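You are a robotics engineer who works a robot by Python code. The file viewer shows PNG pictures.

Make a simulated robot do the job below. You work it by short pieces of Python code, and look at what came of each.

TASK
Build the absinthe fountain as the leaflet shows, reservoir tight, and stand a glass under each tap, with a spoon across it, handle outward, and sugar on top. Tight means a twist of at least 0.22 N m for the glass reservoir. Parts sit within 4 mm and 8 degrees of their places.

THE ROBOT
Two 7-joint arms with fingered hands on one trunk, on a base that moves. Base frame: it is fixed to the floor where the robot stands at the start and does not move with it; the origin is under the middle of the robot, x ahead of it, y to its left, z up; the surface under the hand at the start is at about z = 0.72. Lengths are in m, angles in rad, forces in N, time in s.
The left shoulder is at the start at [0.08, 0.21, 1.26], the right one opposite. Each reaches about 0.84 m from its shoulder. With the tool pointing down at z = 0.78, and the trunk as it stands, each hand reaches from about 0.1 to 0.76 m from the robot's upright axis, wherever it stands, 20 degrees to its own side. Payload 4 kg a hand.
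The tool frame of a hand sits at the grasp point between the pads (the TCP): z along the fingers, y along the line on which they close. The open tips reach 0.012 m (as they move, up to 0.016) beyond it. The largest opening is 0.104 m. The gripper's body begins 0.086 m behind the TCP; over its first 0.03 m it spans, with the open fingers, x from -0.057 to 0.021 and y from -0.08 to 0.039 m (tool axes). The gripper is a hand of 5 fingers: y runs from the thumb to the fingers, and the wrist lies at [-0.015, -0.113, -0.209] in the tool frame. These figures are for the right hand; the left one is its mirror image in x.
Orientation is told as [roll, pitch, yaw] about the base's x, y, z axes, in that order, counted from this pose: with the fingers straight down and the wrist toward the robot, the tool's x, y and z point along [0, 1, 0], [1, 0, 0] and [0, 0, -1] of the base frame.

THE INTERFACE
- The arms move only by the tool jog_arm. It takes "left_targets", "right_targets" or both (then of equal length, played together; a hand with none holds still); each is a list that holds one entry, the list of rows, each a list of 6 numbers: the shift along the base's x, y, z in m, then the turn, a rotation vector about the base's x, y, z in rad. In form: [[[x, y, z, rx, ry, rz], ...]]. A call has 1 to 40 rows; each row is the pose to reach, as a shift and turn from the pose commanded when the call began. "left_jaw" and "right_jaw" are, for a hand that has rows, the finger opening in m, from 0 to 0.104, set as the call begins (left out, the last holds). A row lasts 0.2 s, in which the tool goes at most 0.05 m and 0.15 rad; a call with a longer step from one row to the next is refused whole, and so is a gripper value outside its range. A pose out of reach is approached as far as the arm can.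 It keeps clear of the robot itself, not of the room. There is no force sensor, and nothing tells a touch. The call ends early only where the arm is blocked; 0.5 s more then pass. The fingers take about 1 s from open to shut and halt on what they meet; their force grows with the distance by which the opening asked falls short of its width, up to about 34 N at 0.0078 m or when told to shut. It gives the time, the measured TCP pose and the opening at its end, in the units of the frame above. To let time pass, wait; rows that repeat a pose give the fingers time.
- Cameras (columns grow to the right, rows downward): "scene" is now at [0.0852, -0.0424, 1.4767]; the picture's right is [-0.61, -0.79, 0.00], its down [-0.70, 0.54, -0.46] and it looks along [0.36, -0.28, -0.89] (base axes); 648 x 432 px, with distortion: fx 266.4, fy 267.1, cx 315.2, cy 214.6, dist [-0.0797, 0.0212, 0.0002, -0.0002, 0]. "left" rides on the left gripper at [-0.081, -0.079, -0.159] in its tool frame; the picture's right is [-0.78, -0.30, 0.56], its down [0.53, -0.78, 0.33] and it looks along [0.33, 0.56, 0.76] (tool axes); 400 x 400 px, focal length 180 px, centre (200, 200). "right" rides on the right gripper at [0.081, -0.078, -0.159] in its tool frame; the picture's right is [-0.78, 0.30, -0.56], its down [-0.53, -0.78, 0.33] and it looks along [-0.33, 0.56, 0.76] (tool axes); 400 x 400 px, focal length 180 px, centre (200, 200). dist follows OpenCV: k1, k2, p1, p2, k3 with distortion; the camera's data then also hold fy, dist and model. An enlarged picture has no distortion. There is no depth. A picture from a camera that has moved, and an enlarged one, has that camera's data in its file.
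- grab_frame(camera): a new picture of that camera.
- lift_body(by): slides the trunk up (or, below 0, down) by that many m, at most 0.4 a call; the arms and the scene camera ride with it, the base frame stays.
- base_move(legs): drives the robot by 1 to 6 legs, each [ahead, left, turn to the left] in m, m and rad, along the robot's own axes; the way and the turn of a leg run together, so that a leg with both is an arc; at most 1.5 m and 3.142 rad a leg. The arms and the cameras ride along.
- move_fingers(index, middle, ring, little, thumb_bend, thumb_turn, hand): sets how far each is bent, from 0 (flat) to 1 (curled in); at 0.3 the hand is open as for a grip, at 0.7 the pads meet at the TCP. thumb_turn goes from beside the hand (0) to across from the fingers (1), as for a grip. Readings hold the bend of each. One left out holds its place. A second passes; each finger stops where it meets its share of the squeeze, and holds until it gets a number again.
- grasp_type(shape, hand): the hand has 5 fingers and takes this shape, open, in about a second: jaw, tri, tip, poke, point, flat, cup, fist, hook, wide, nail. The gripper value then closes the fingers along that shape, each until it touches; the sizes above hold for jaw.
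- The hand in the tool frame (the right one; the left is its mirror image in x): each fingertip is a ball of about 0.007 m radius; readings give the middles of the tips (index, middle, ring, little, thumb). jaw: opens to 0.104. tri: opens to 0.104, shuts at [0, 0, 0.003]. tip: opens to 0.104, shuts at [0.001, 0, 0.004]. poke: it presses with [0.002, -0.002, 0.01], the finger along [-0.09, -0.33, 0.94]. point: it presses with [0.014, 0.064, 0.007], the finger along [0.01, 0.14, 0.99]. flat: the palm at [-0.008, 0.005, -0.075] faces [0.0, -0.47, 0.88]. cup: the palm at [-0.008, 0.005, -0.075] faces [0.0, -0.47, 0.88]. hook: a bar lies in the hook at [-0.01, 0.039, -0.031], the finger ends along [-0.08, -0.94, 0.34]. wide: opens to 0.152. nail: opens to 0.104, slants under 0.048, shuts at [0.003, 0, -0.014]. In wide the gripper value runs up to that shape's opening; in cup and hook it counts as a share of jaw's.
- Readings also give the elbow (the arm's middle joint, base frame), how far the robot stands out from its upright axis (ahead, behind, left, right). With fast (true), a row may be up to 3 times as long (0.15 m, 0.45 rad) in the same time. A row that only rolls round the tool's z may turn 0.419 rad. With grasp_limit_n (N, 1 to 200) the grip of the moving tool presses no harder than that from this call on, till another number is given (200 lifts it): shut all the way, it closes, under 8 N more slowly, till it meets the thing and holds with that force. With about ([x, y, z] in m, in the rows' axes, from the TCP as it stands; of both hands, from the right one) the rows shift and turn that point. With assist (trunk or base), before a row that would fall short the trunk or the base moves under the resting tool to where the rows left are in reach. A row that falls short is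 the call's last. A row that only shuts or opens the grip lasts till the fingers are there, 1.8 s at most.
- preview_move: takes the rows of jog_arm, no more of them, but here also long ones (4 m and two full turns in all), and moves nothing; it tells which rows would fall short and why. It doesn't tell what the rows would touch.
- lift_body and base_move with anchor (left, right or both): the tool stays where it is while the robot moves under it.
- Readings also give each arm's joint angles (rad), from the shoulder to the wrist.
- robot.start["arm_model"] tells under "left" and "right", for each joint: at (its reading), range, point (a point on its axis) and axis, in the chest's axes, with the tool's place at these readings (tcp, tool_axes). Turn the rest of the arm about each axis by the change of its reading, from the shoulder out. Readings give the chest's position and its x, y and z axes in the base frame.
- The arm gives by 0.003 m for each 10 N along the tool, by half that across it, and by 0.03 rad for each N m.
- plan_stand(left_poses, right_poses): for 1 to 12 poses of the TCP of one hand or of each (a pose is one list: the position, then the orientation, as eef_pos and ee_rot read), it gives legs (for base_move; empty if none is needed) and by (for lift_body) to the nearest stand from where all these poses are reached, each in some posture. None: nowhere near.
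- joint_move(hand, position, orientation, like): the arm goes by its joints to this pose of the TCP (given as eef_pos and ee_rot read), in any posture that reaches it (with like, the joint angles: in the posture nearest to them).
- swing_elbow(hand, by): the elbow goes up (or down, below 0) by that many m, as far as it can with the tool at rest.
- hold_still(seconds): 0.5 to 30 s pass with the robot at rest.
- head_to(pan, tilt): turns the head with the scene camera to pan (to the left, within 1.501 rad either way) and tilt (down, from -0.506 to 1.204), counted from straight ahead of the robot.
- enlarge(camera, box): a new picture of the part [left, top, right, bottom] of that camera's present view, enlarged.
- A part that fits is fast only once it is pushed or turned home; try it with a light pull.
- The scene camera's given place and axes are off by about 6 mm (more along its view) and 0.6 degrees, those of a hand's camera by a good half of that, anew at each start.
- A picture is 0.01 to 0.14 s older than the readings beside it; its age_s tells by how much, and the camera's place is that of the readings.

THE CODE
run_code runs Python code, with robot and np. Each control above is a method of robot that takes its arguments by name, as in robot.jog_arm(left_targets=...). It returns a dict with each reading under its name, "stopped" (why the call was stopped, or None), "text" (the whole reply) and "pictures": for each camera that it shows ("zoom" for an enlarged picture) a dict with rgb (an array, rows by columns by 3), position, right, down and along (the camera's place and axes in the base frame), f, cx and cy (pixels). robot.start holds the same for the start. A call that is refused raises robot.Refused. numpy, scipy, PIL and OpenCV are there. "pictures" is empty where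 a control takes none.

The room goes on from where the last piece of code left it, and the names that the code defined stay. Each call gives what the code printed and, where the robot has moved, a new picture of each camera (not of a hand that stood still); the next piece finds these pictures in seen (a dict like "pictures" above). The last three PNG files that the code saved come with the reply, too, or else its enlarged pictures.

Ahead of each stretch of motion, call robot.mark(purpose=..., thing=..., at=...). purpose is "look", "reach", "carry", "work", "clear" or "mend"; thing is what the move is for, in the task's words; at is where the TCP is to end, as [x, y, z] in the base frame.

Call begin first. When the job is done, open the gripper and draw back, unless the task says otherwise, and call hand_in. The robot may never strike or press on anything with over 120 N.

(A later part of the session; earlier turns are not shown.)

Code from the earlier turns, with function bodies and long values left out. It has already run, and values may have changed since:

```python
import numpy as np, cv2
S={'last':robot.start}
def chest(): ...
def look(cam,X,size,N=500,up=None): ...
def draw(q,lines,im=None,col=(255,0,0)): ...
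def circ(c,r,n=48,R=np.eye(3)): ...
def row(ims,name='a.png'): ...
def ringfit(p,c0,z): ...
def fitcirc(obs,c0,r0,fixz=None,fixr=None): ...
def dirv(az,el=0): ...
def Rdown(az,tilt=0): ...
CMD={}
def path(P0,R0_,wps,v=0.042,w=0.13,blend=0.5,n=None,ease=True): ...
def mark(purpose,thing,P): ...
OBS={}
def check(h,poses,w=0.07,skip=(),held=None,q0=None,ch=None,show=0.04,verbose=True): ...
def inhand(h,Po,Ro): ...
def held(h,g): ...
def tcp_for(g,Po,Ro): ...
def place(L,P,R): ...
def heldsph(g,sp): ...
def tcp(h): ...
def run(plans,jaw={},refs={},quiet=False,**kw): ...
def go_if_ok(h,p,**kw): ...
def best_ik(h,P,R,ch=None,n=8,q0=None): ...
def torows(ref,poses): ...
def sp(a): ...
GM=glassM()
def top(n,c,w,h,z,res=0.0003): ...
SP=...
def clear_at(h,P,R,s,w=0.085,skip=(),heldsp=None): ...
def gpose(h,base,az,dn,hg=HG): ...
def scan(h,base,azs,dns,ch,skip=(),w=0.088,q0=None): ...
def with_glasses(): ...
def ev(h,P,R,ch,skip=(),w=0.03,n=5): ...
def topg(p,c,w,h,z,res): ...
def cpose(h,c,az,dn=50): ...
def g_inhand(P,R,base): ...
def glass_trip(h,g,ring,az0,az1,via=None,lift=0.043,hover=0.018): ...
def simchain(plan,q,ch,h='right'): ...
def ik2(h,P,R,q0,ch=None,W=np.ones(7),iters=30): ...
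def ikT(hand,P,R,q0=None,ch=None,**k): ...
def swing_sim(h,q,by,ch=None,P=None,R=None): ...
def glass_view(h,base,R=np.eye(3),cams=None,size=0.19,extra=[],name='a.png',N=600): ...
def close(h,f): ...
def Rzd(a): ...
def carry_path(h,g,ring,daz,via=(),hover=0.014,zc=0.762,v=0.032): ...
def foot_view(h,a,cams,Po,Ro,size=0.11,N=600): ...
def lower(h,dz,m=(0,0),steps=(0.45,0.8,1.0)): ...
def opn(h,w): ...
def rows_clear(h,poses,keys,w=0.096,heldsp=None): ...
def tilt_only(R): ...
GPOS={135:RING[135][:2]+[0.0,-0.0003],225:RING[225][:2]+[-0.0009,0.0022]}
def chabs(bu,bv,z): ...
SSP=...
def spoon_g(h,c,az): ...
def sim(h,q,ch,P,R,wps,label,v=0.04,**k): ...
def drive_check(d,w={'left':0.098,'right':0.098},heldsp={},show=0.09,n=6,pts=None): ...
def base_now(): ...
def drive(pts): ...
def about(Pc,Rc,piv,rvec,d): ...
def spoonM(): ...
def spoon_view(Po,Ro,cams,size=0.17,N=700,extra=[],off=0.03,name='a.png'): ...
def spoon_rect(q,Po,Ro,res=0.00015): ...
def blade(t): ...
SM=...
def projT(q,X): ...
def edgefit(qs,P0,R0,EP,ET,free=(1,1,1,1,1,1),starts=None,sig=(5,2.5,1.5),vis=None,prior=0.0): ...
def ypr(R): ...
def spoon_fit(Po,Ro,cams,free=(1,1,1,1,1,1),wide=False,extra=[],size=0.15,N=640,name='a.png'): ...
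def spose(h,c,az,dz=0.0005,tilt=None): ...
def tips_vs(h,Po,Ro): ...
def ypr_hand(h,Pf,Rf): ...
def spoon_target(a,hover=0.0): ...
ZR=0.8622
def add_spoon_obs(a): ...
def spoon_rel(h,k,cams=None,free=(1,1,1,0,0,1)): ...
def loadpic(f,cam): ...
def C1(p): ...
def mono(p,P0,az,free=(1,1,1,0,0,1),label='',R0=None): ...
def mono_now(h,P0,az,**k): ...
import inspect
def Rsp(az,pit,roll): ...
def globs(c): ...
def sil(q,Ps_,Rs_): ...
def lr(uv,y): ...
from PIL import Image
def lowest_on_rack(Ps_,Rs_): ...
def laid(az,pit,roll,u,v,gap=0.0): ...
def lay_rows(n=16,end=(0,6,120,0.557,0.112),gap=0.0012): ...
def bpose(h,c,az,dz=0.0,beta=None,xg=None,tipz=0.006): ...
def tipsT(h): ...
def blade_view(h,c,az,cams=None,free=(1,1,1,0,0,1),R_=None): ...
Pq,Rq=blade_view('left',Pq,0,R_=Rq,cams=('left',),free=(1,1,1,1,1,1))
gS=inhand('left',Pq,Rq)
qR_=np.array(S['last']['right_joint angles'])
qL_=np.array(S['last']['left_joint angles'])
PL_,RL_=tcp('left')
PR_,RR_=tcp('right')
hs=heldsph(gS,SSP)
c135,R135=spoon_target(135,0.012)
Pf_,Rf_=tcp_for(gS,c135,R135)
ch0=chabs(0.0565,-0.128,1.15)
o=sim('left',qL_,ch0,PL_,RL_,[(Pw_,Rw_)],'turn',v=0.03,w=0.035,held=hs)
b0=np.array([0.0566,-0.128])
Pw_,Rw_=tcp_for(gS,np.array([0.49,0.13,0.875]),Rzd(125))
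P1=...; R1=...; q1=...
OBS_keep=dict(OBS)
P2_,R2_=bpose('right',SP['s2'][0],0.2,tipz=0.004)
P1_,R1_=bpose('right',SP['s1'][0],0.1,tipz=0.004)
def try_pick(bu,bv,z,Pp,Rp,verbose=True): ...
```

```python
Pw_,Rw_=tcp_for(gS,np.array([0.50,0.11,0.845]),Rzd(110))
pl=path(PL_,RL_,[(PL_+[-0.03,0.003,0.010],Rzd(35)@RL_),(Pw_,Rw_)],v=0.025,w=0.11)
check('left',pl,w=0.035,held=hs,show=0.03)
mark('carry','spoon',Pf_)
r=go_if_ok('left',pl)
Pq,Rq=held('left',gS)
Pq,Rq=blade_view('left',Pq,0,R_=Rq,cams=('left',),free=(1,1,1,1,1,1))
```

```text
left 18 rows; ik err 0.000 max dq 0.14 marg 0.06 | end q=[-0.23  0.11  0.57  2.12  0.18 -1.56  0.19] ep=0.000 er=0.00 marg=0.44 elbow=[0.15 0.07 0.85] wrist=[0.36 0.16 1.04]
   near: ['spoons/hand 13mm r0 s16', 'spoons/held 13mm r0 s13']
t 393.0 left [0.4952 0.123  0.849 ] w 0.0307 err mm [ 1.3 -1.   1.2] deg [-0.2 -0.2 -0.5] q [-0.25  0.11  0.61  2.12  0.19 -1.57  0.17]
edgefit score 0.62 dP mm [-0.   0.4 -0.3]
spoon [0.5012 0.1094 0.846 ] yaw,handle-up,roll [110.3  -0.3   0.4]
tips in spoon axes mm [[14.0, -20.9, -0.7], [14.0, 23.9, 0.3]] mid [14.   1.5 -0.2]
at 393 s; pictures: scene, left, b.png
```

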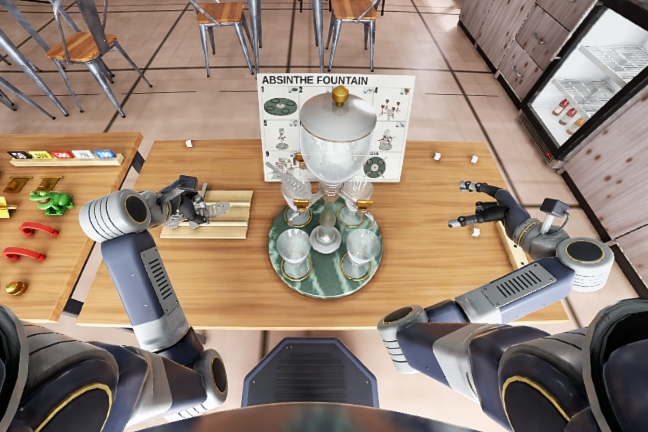

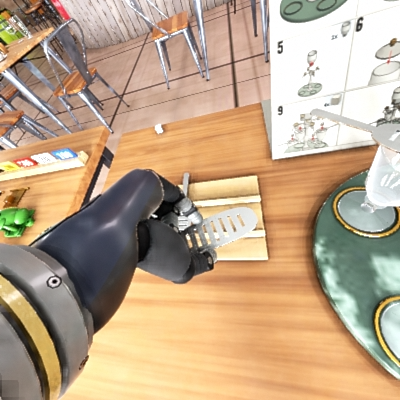

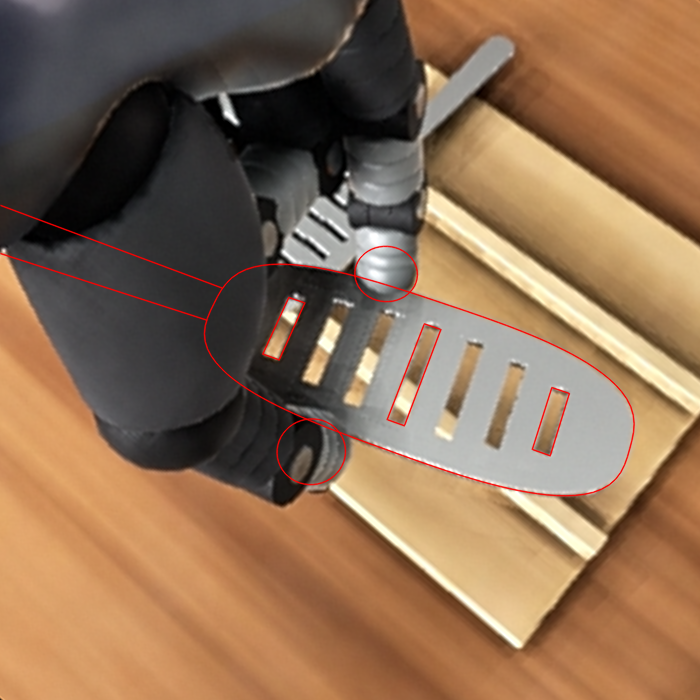

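```python
gS=inhand('left',Pq,Rq); hs=heldsph(gS,SSP)
Bs=np.array([-0.13,-0.14]); d=Bs-base_now()[0]
print(drive_check(np.r_[d,0],w={'left':0.035,'right':0.098},heldsp={'left':hs}))
PL_,RL_=tcp('left'); qL_=np.array(S['last']['left_joint angles'])
Pf_,Rf_=tcp_for(gS,*spoon_target(135,0.012))
o=sim('left',qL_,chabs(*Bs,1.15),PL_+np.r_[d,0],RL_,[(Pf_+0.09*dirv(135)+[0,0,0.006],Rf_),(Pf_,Rf_)],'FL',v=0.03,w=0.035,held=hs,show=0.03)
```

```text
left []
right []
None
FL: left 10 rows; ik err 0.000 max dq 0.20 marg 0.28 | end q=[-0.69  0.54  0.24  1.68 -0.64 -1.66  1.12] ep=0.000 er=0.00 marg=0.34 elbow=[ 0.05 -0.02  0.88] wrist=[ 0.27 -0.11  1.08]
   near: ['G135/hand 4mm r9 s16', 'G135/held 8mm r9 s2', 'arm135/hand 12mm r9 s20', 'spout135/hand 17mm r9 s20']
at 393 s; pictures: none, as the robot has not moved
```

```python
r=drive([tuple(Bs)])
print(base_now())
Pq,Rq=held('left',gS)
Pq,Rq=blade_view('left',Pq,0,R_=Rq,cams=('left',),free=(1,1,1,1,1,1))
gS=inhand('left',Pq,Rq); hs=heldsph(gS,SSP)
PL_,RL_=tcp('left')
Pf_,Rf_=tcp_for(gS,*spoon_target(135,0.012))
pl=path(PL_,RL_,[(Pf_+0.09*dirv(135)+[0,0,0.008],Rf_),(Pf_+0.012*dirv(135)+[0,0,0.002],Rf_)],v=0.026,w=0.1)
check('left',pl,w=0.035,held=hs,show=0.03); 
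for Ph,Rh in pl: print((Ph+Rh@gS[0]).round(3),end=' ')
print(robot.preview_move(left_targets=[torows(tcp('left'),pl)])['text'][:300])
```

```text
t 395.2 stopped: None
  left [0.3067 0.1117 0.8484] w 0.0307 tip q [-0.251, 0.112, 0.606, 2.122, 0.192, -1.566, 0.168] elbow [-0.04  0.05  0.85]
  right [ 0.3093 -0.4716  0.8851] w 0.0981 tri q [-0.171, 0.325, 1.285, 1.88, 0.78, -1.716, -0.042] elbow [ 0.03 -0.31  0.87]
base (array([-0.1303, -0.1385]), -0.0020000000000000018)
(array([-0.1303, -0.1385]), -0.0020000000000000018)
edgefit score 0.73 dP mm [-0.  -0.1  0.2]
spoon [0.3125 0.0978 0.8456] yaw,handle-up,roll [110.3   0.2   0.6]
tips in spoon axes mm [[14.1, -21.0, -1.1], [14.1, 23.8, -0.1]] mid [14.1  1.4 -0.6]
left 11 rows; ik err 0.000 max dq 0.17 marg 0.27 | end q=[-0.69  0.51  0.24  1.74 -0.63 -1.68  1.12] ep=0.000 er=0.00 marg=0.33 elbow=[ 0.05 -0.01  0.88] wrist=[ 0.26 -0.1   1.08]
   near: ['G135/hand 6mm r10 s16', 'G135/held 10mm r10 s4', 'arm135/hand 24mm r10 s20', 'spout135/hand 29mm r10 s20']
[0.314 0.093 0.847] [0.318 0.077 0.852] [0.324 0.055 0.859] [0.33  0.032 0.866] [0.336 0.01  0.873] [ 0.343 -0.011  0.879] [ 0.353 -0.032  0.883] [ 0.368 -0.05   0.882] [ 0.386 -0.067  0.88 ] [ 0.398 -0.079  0.879] [ 0.402 -0.083  0.879] every row is in reach
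left fingertips at the last pose, as now bent (base frame): [[0.346, -0.222, 0.878], [0.313, -0.204, 0.934], [0.305, -0.189, 0.936], [0.3, -0.177, 0.936], [0.304, -0.238, 0.879]]
at 395 s; pictures: scene, right, left, b.png
```

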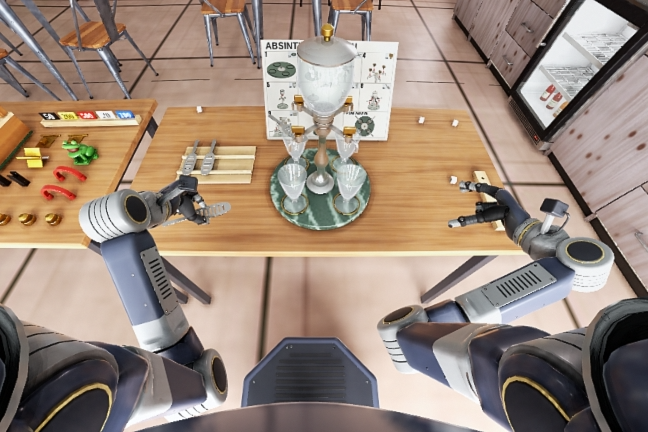

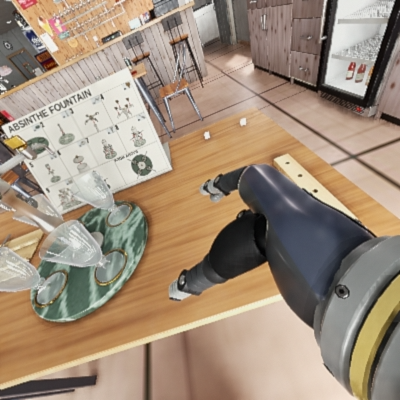

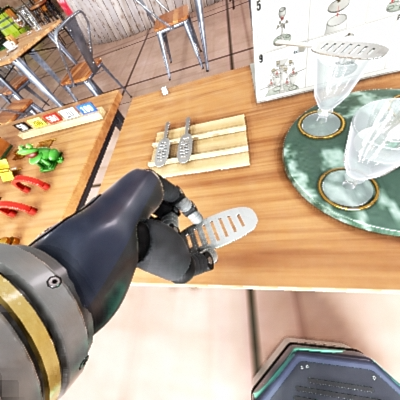

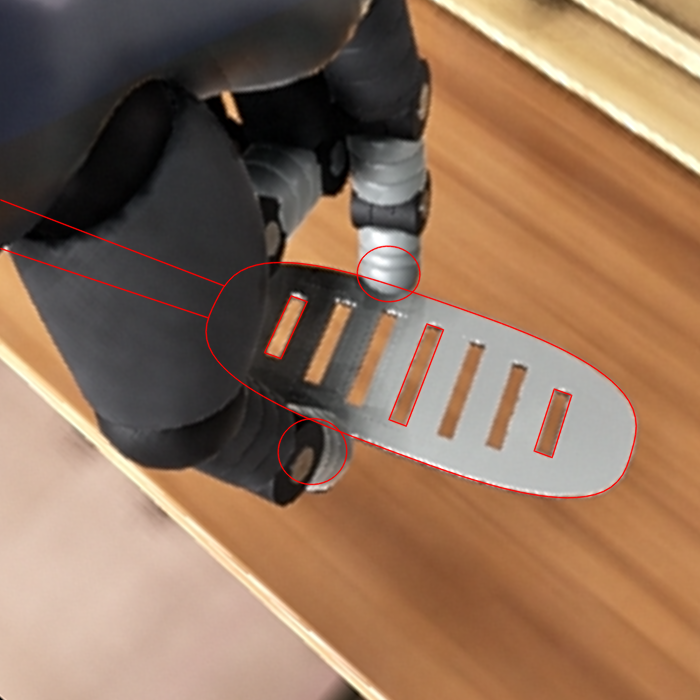

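```python
mark('carry','spoon',Pf_-[0,0,0.012])
r=run({'left':pl})
def rim_view(h,a,name='a.png'):
    Pq,Rq=held(h,gS)
    Pq,Rq=blade_view(h,Pq,0,R_=Rq,cams=(h,),free=(1,1,1,1,1,1))
    c=np.r_[GPOS[a],ZR]
    row([draw(look(cm,c+[0,0,0.004],0.15,760),place(SM,Pq,Rq)+[circ(c,0.0367)]) for cm in ('scene',h)],name)
    print('spoon - target mm',np.round((Pq-spoon_target(a)[0])*1e3,1),'radial/tang',np.round(Rzd(a).T@(Pq-spoon_target(a)[0])*1e3,1))
    return Pq,Rq
Pq,Rq=rim_view('left',135)
```

```text
t 398.4 left [ 0.3895 -0.0709  0.8816] w 0.0307 err mm [-1.   2.1  0.1] deg [ 0.2  0.2 -0.4] q [-0.67  0.5   0.22  1.75 -0.62 -1.69  1.11]
edgefit score 0.56 dP mm [ 0.1  0.1 -0. ]
spoon [ 0.4008 -0.0807  0.8788] yaw,handle-up,roll [135.   -0.1   1. ]
tips in spoon axes mm [[14.1, -20.8, -0.6], [14.2, 24.0, -0.4]] mid [14.1  1.6 -0.5]
spoon - target mm [-9.4 10.7 14.1] radial/tang [14.2 -0.9 14.1]
at 398 s; pictures: scene, left, b.png, a.png
```

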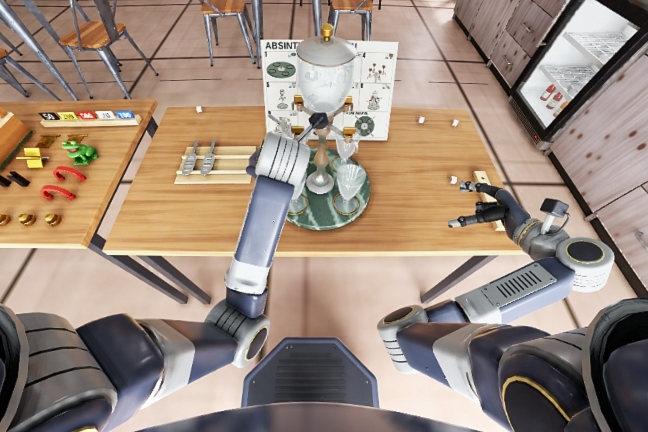

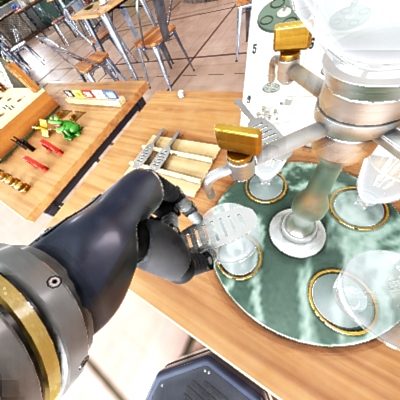

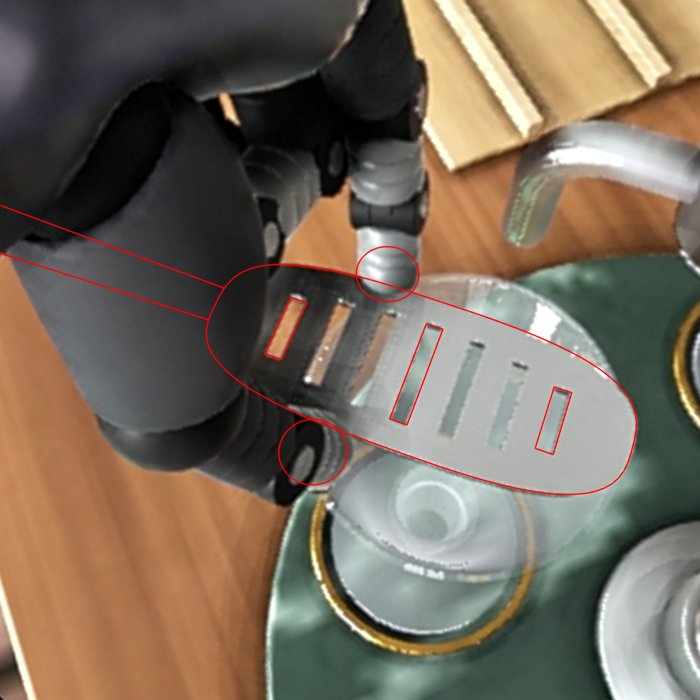

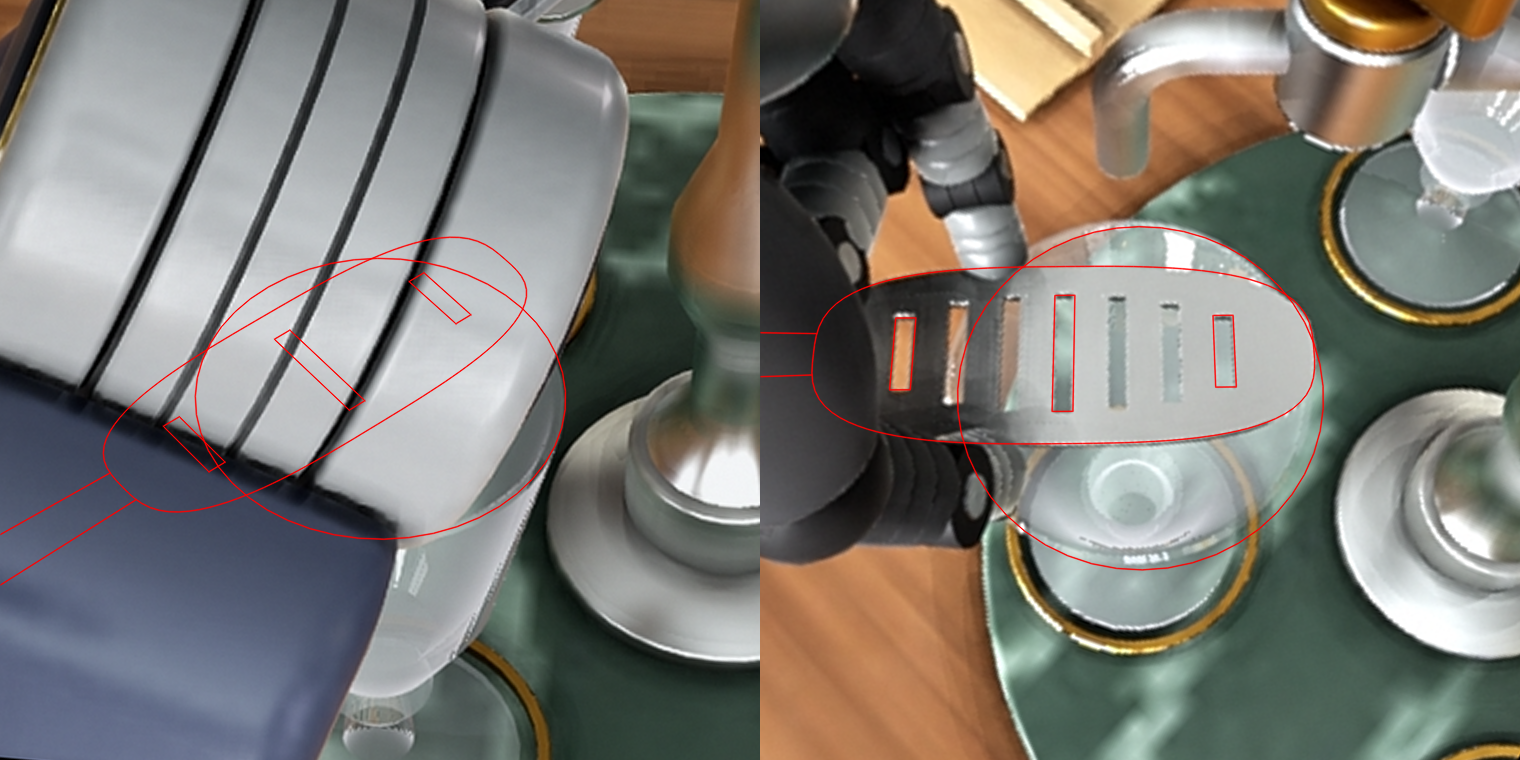

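```python
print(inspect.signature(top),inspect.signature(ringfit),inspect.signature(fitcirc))
from scipy.ndimage import map_coordinates
def rect(q,c,az,half=0.055,N=880):
    xs=np.linspace(-half,half,N); gx,gy=np.meshgrid(xs,-xs)
    Xw=np.array(c)+gx[...,None]*dirv(az)+gy[...,None]*dirv(az+90)
    uv=projT(q,Xw.reshape(-1,3)); 
    return np.stack([map_coordinates(q['rgb'][...,k].astype(float),[uv[:,1],uv[:,0]],order=1) for k in range(3)],-1).reshape(N,N,3).astype(np.uint8)
import cv2
def rim_rect(h,a,name='a.png',z=None):
    c=np.r_[GPOS[a],ZR if z is None else z]; q=look(h,c,0.13,900); im=rect(q,c,a); im2=im.copy(); k=880/0.11
    for rr in (0.0367,0.033): cv2.circle(im2,(440,440),int(rr*k),(255,0,0),1,cv2.LINE_AA)
    cv2.drawMarker(im2,(440,440),(255,0,0))
    Image.fromarray(np.hstack([im,im2])).save(name)
rim_rect('left',135)
```

```text
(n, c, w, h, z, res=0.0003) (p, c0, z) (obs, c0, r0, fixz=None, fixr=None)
at 398 s; pictures: a.png
```

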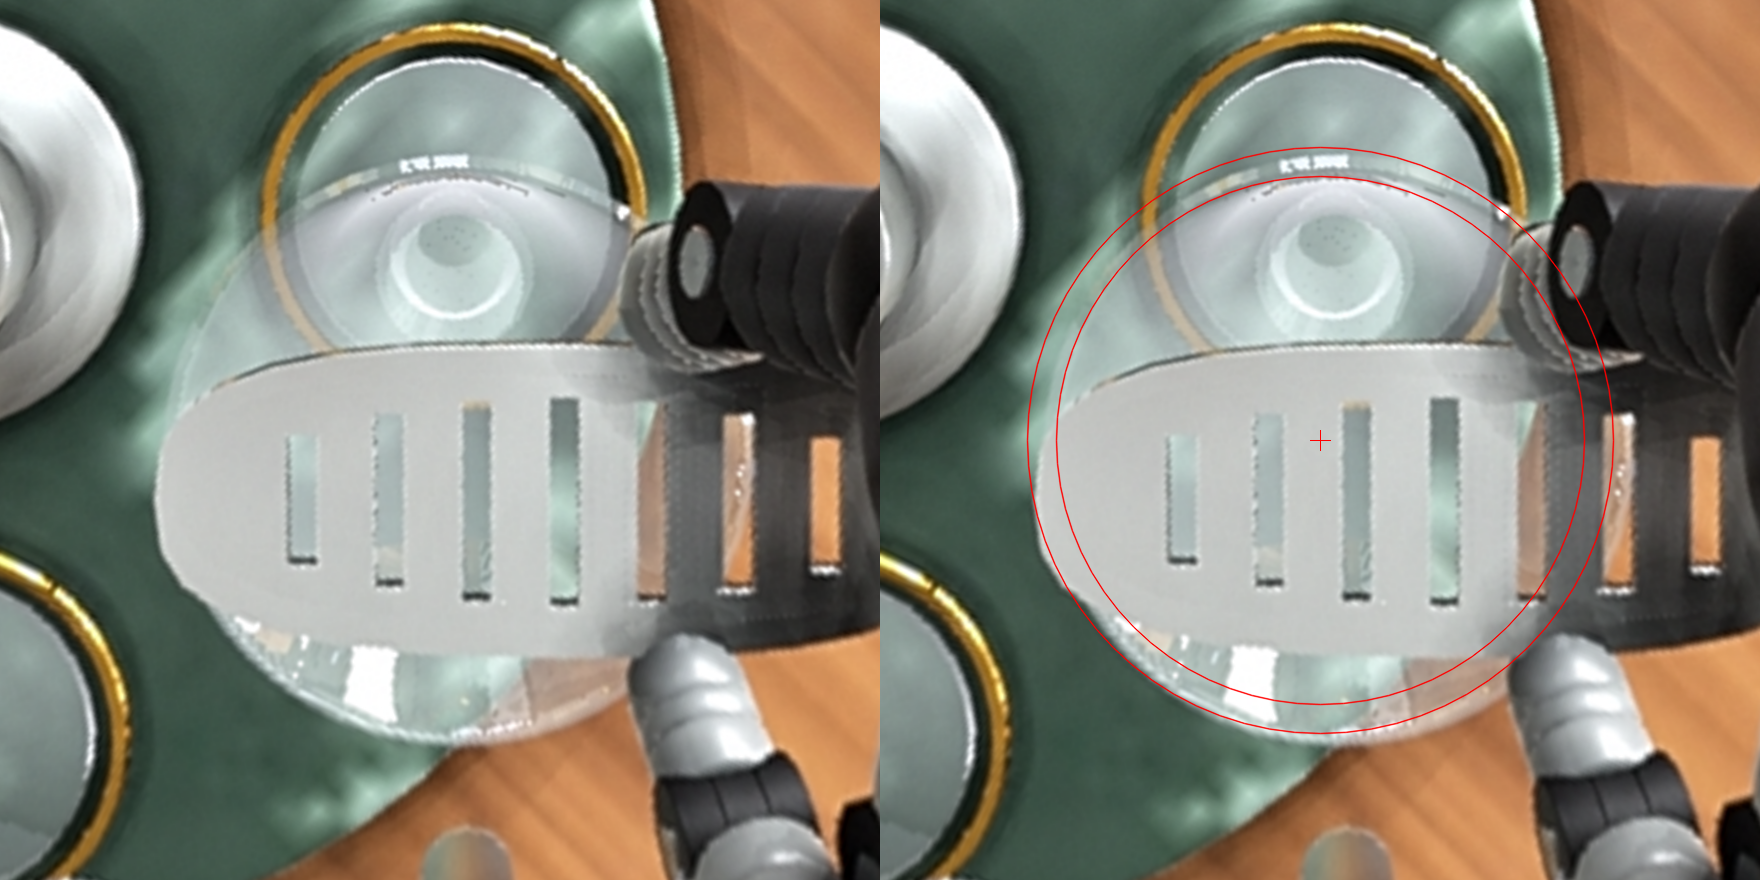

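```python
m_=-0.0130*dirv(135)-0.0004*dirv(225)
Pc,Rc=CMD['left']
pl=[(Pc+m_*a_+[0,0,-0.0108*b_],Rc) for a_,b_ in ((0.3,0.15),(0.7,0.45),(0.95,0.8),(1,1))]
r=run({'left':pl},refs={'left':CMD['left']})
Pq,Rq=rim_view('left',135,'c.png'); rim_rect('left',135)
```

```text
t 399.4 left [ 0.3994 -0.082   0.8712] w 0.0307 err mm [-0.6 -0.   0.5] deg [ 0.3 -0.2  0.1] q [-0.68  0.5   0.21  1.69 -0.63 -1.65  1.16]
edgefit score 0.58 dP mm [0.1 0.1 0. ]
spoon [ 0.4108 -0.0917  0.8684] yaw,handle-up,roll [135.4  -0.    1. ]
tips in spoon axes mm [[14.1, -20.8, -0.6], [14.1, 24.0, -0.6]] mid [14.1  1.6 -0.6]
spoon - target mm [ 0.6 -0.3  3.7] radial/tang [-0.6 -0.2  3.7]
at 399 s; pictures: scene, left, b.png, c.png, a.png
```

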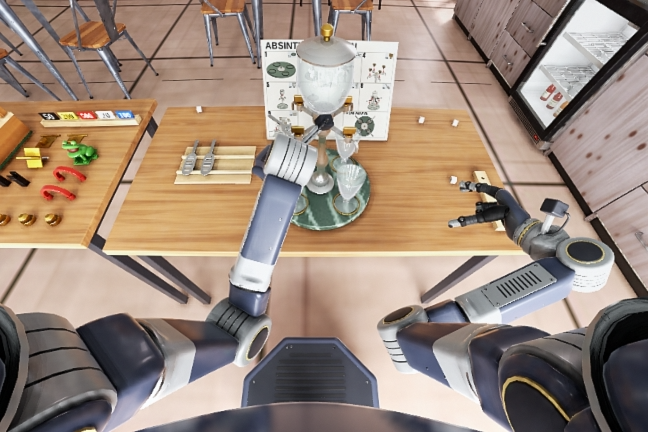

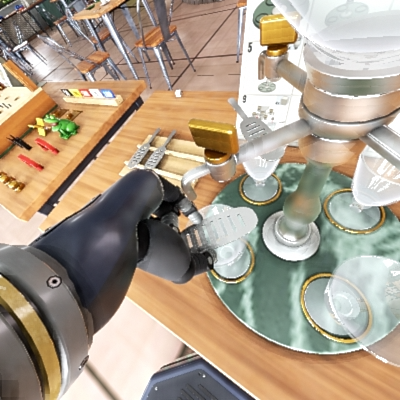

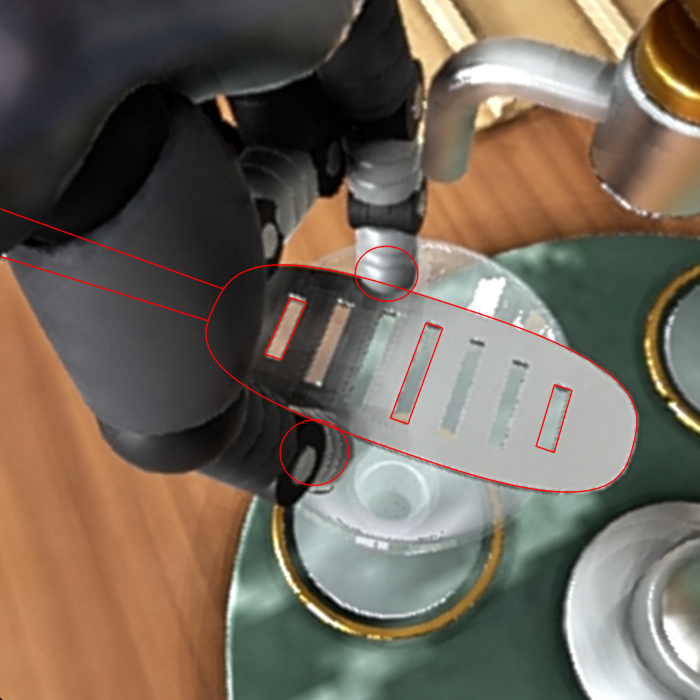

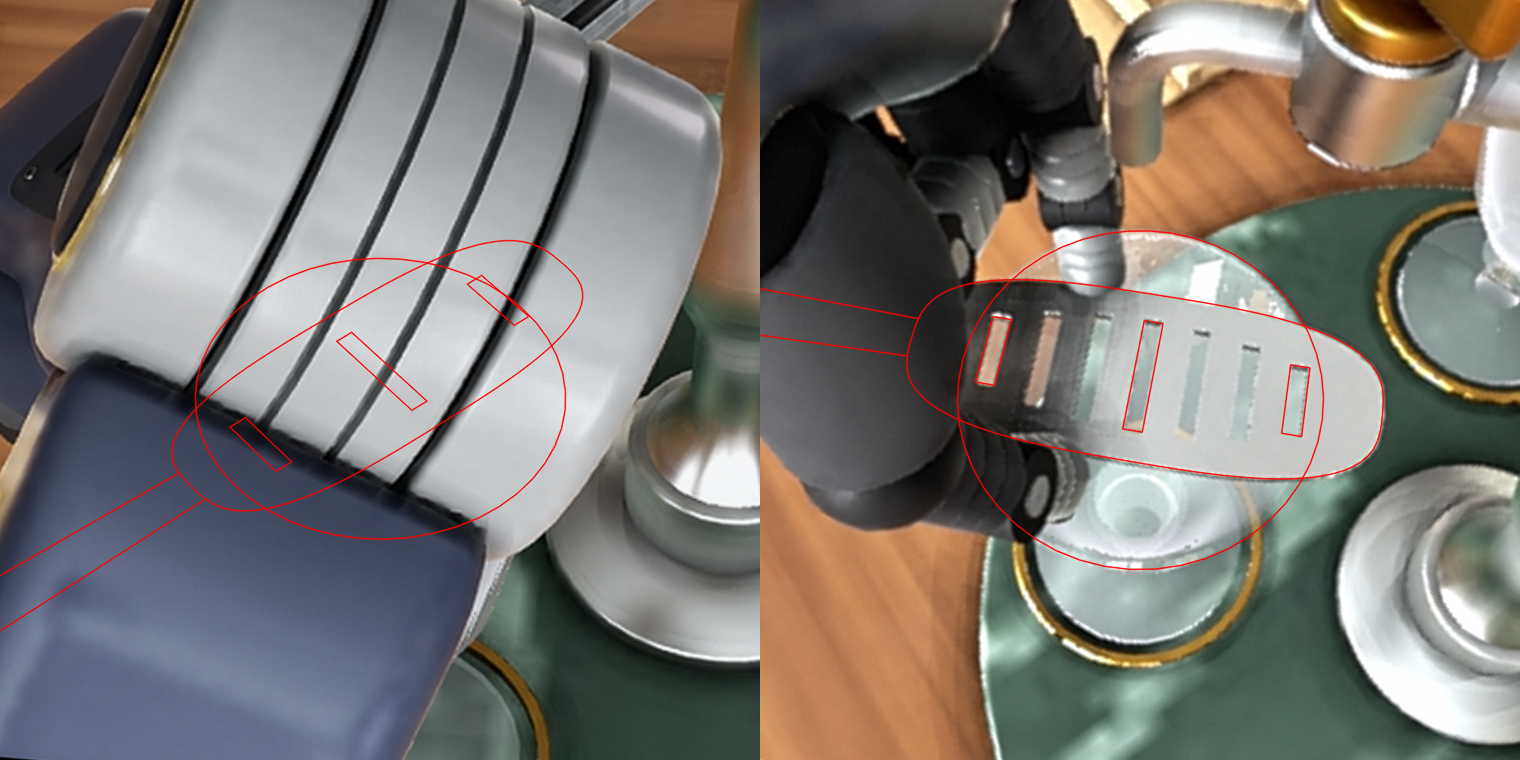

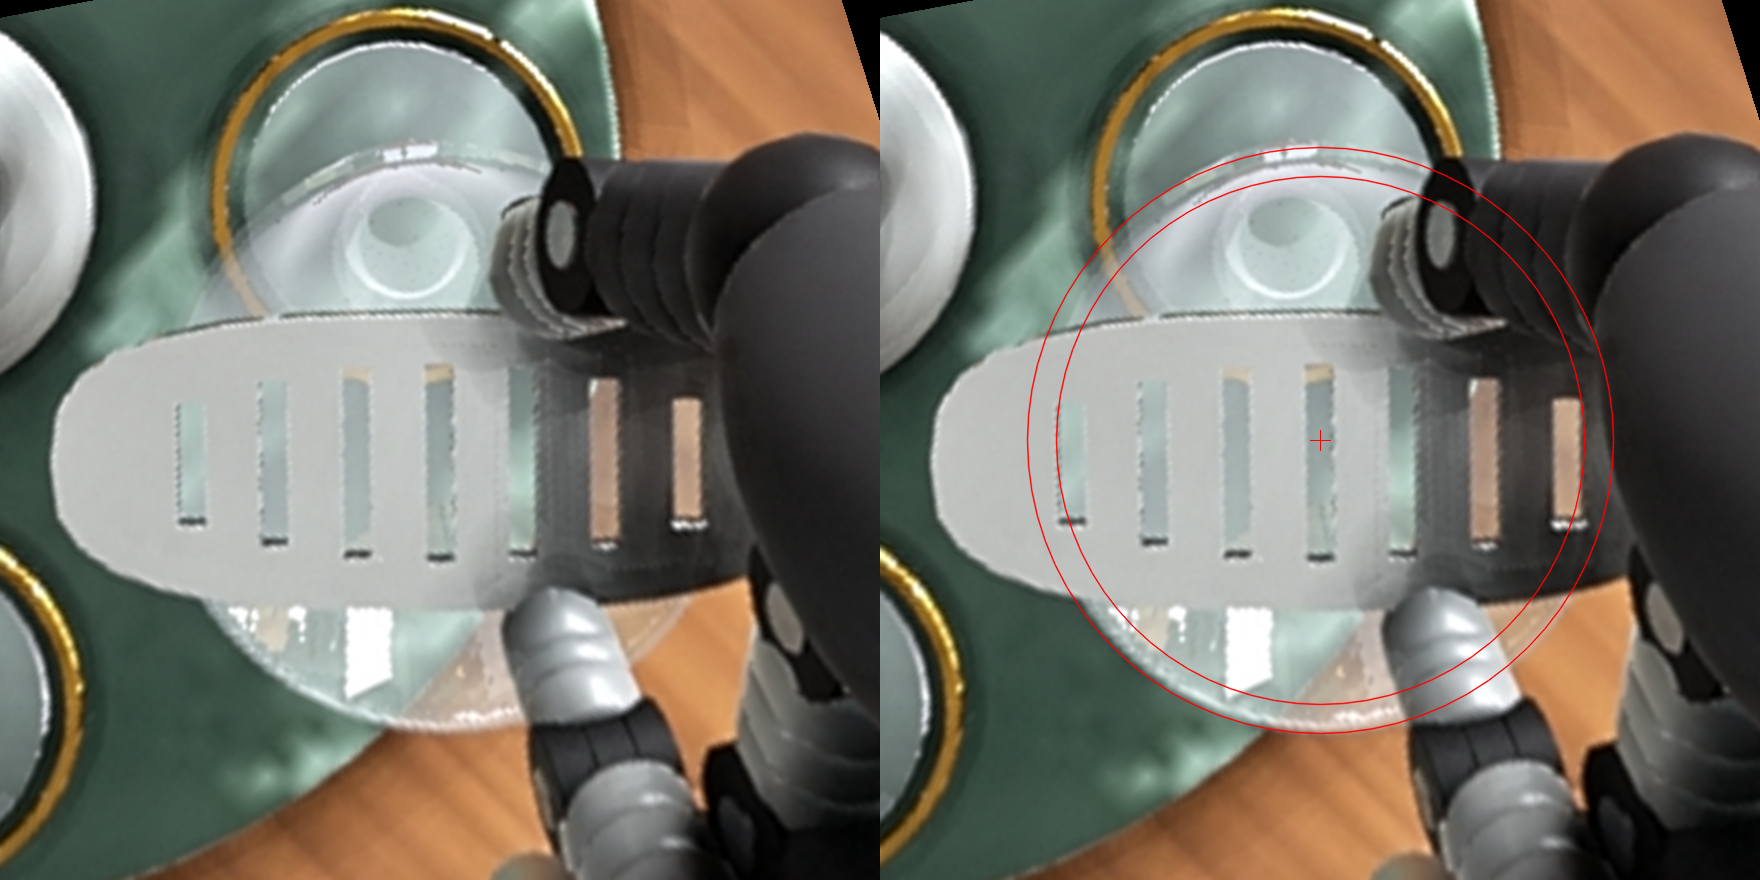

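```python
m_=0.0007*dirv(135)
r=lower('left',0.0018,m_[:2],steps=(0.7,1.0))
mark('clear','spoon',CMD['left'][0]+[0,0,0.03])
r=opn('left',0.039)
Pq,Rq=blade_view('left',spoon_target(135)[0],135,cams=('left',),free=(1,1,1,1,1,1)); print(np.round(Rzd(135).T@(Pq-spoon_target(135)[0])*1e3,1))
rim_rect('left',135)
```

```text
t 400.2 left [ 0.3996 -0.0813  0.8695] w 0.0307 err mm [0.1 0.2 0.6] deg [ 0.3 -0.2  0.1] q [-0.68  0.5   0.22  1.69 -0.62 -1.64  1.16]
t 401.5 left [ 0.3995 -0.0807  0.8708] w 0.036 err mm [0.  0.7 2. ] deg [ 0.3 -0.3  0.1] q [-0.68  0.5   0.22  1.69 -0.62 -1.64  1.16]
edgefit score 0.68 dP mm [1.2 1.2 4.4]
spoon [ 0.4115 -0.0902  0.8691] yaw,handle-up,roll [136.2  -7.5   0.1]
tips in spoon axes mm [[13.4, -23.1, 0.4], [13.6, 27.1, 1.4]] mid [13.5  2.   0.9]
[-0.  -1.7  4.4]
at 402 s; pictures: scene, left, b.png, a.png
```

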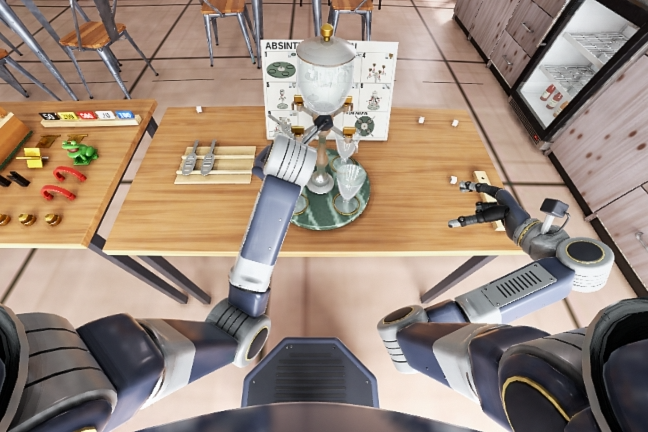

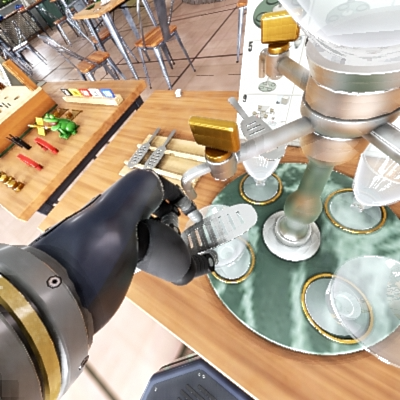

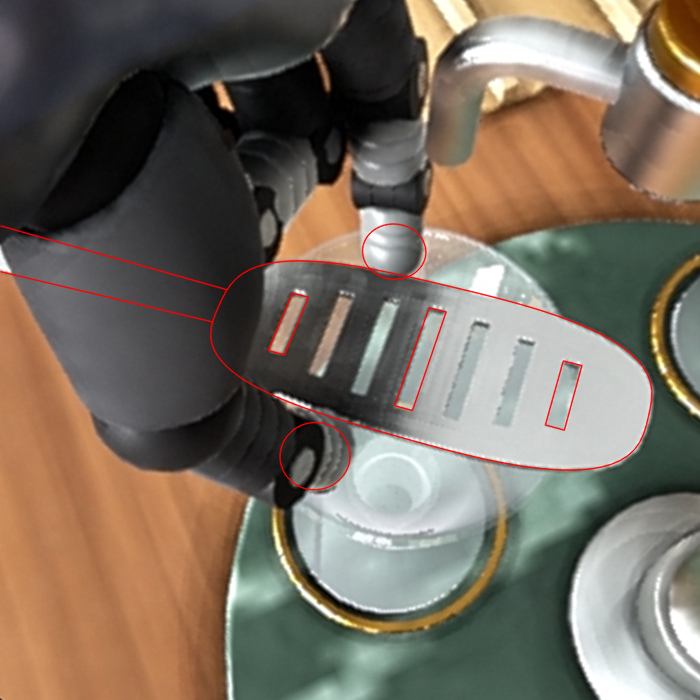

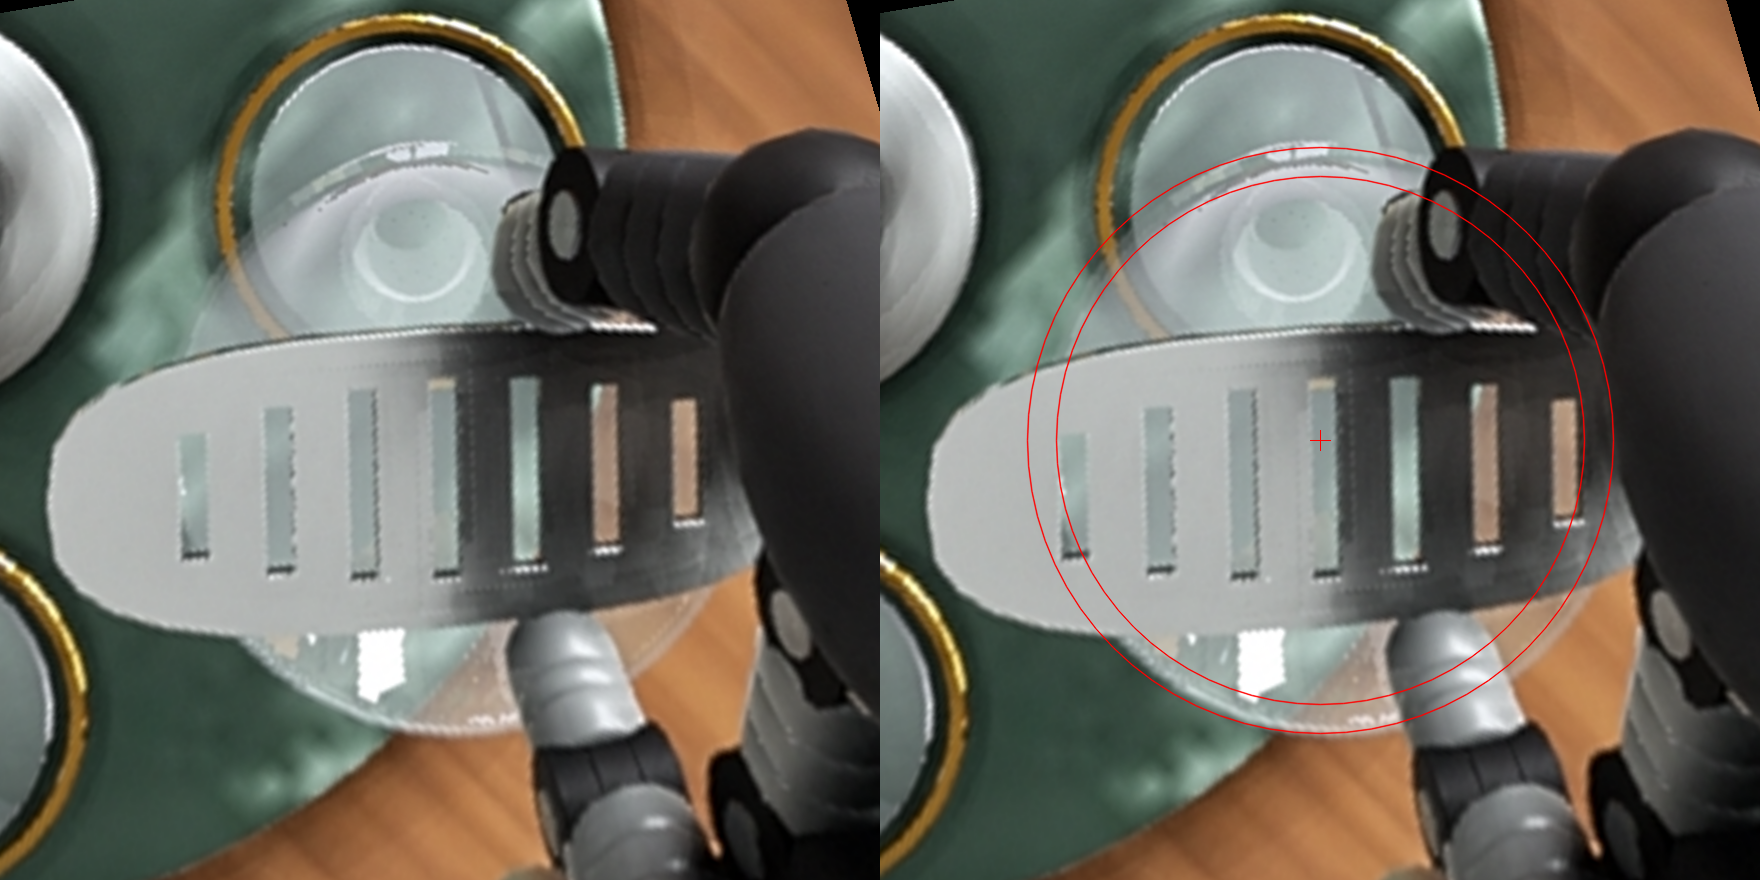

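```python
Pc,Rc=CMD['left']
r=run({'left':[(Pc+[0,0,0.0003],Rc),(Pc+[0,0,0.001],Rc),(Pc+[0,0,0.002],Rc)]},jaw={'left':0.046},refs={'left':CMD['left']})
Pq,Rq=blade_view('left',spoon_target(135)[0],135,cams=('left',),free=(1,1,1,1,1,1)); print(np.round(Rzd(135).T@(Pq-spoon_target(135)[0])*1e3,1))
rim_rect('left',135)
```

```text
t 403.3 left [ 0.3992 -0.0814  0.8715] w 0.0591 err mm [-0.3  0.1  0.6] deg [ 0.3 -0.2  0.1] q [-0.68  0.5   0.22  1.7  -0.63 -1.65  1.16]
edgefit score 0.31 dP mm [-9.1 -4.2  2.6]
spoon [ 0.4011 -0.0956  0.8673] yaw,handle-up,roll [118.3  -4.9  -2.1]
tips in spoon axes mm [[22.2, -35.9, 0.1], [2.0, 33.0, 2.5]] mid [12.1 -1.4  1.3]
[3.5 9.5 2.6]
at 403 s; pictures: scene, left, b.png, a.png
```

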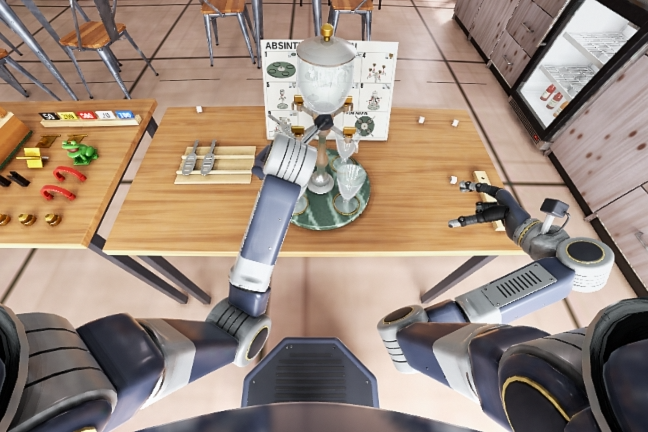

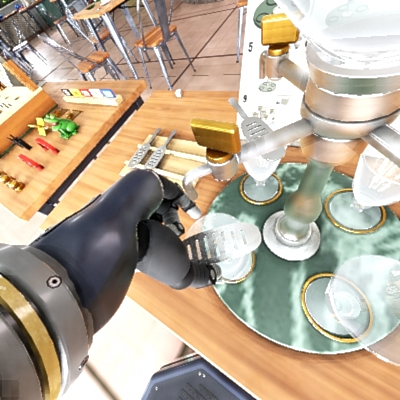

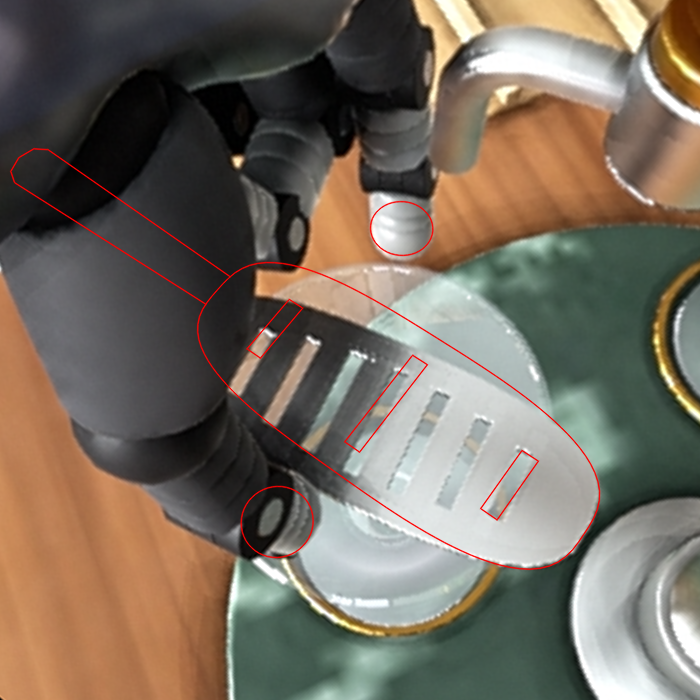

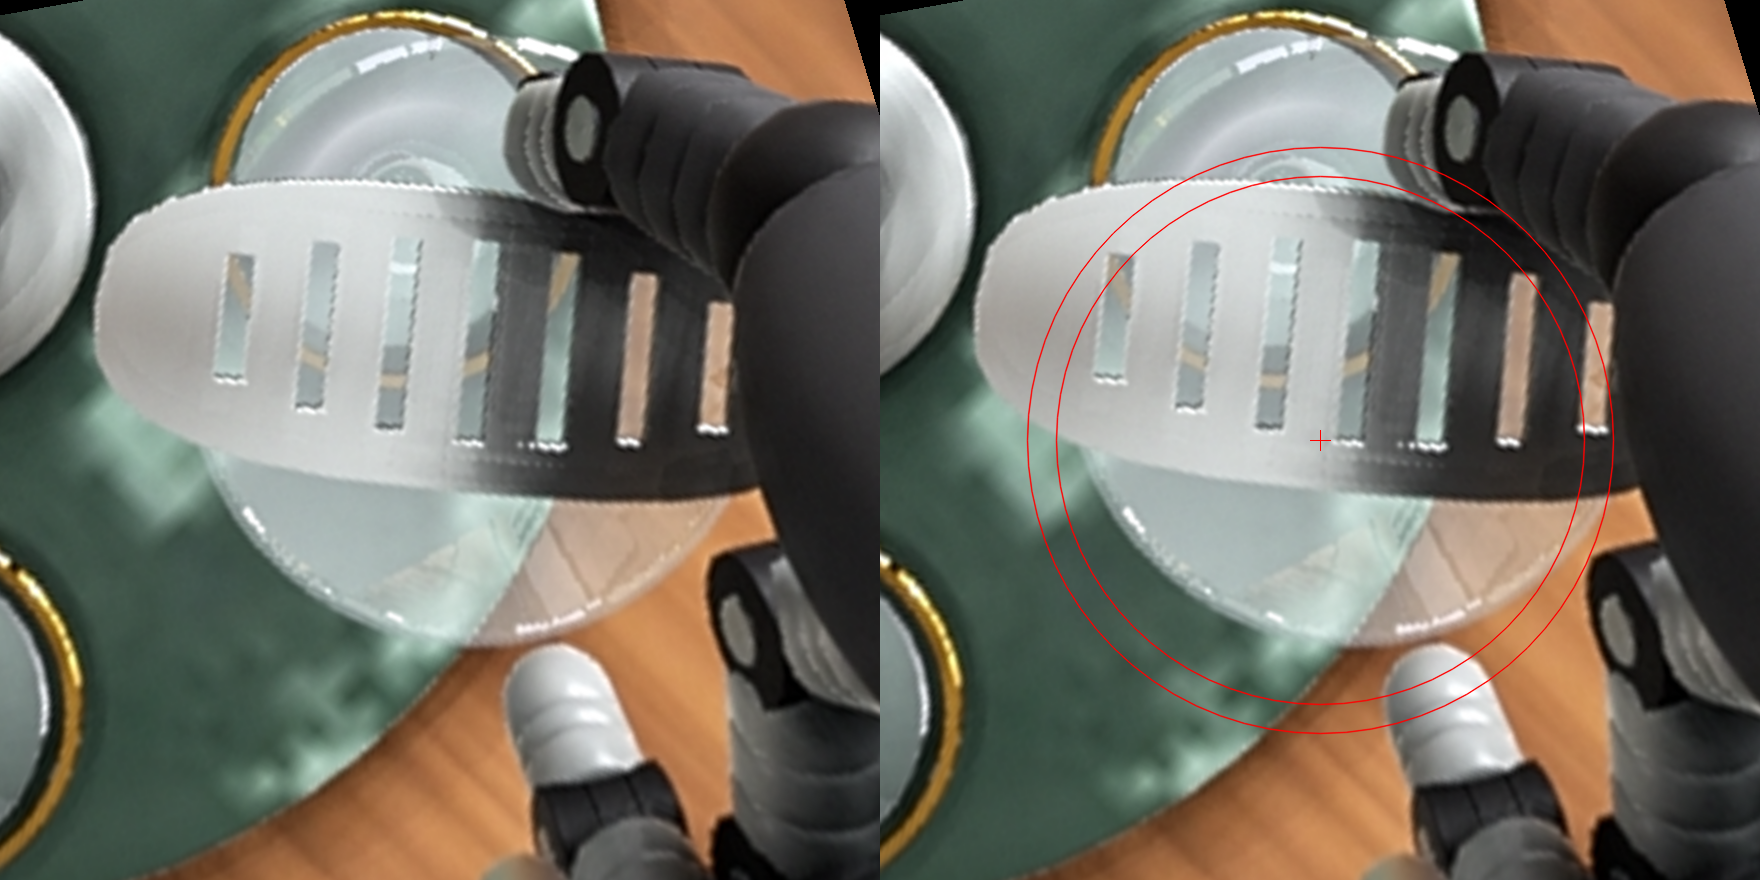

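```python
print(r['text'])
c=np.r_[GPOS[135],0.80]
row([draw(look(cm,c,0.24,700),place(GM,np.r_[GPOS[135],ZR-0.127],np.eye(3))+[circ(np.r_[GPOS[135],ZR],0.0367)]) for cm in ('right','left','scene')],'a.png')
row([draw(look(cm,c,0.24,700),[]) for cm in ('right','left')],'b.png')
```

```text
t: 403.3
left_eef_pos: [0.3279, -0.2403, 0.8707]
left_ee_rot: [-0.318, 0.003, 0.373]
left_width: 0.0591
left_shape: tip
left_bend: [0.5, 0.93, 0.95, 0.96, 0.43, 1.0]
left_fingertips: [[0.0005, 0.032, 0.0046], [0.0086, -0.0037, -0.0484], [0.0246, -0.0067, -0.0546], [0.0361, -0.0081, -0.0614], [0.0017, -0.0398, 0.0028]]
left_joint angles: [-0.681, 0.504, 0.215, 1.695, -0.627, -1.648, 1.155]
left_elbow: [0.0389, -0.0301, 0.8776]
right_eef_pos: [0.0835, -0.5567, 0.8865]
right_ee_rot: [0.963, -0.001, -0.948]
right_width: 0.0981
right_shape: tri
right_bend: [0.31, 0.31, 0.95, 0.96, 0.33, 0.97]
right_fingertips: [[0.0091, 0.0572, 0.0027], [-0.0076, 0.0563, 0.0035], [-0.0247, -0.0085, -0.0553], [-0.036, -0.0092, -0.0616], [-0.0001, -0.0583, 0.002]]
right_joint angles: [-0.171, 0.325, 1.286, 1.881, 0.782, -1.717, -0.042]
right_elbow: [-0.0988, -0.299, 0.8659]
left joints allow a turn about the tool's z of: [4.538, -2.443]
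trunk travel left (down, up): [-0.525, 0.315]
robot x, y, heading: [-0.1762, -0.0715, -0.432]
stands out: [0.567, 0.27, 0.3, 0.49]
chest position: [-0.1749, -0.0716, 1.1491]
chest axes: [[0.908, -0.419, -0.0019], [0.419, 0.908, 0.0008], [0.0014, -0.0016, 1.0]]
head pan, tilt: [0.0, 1.002]
at 403 s; pictures: b.png
```

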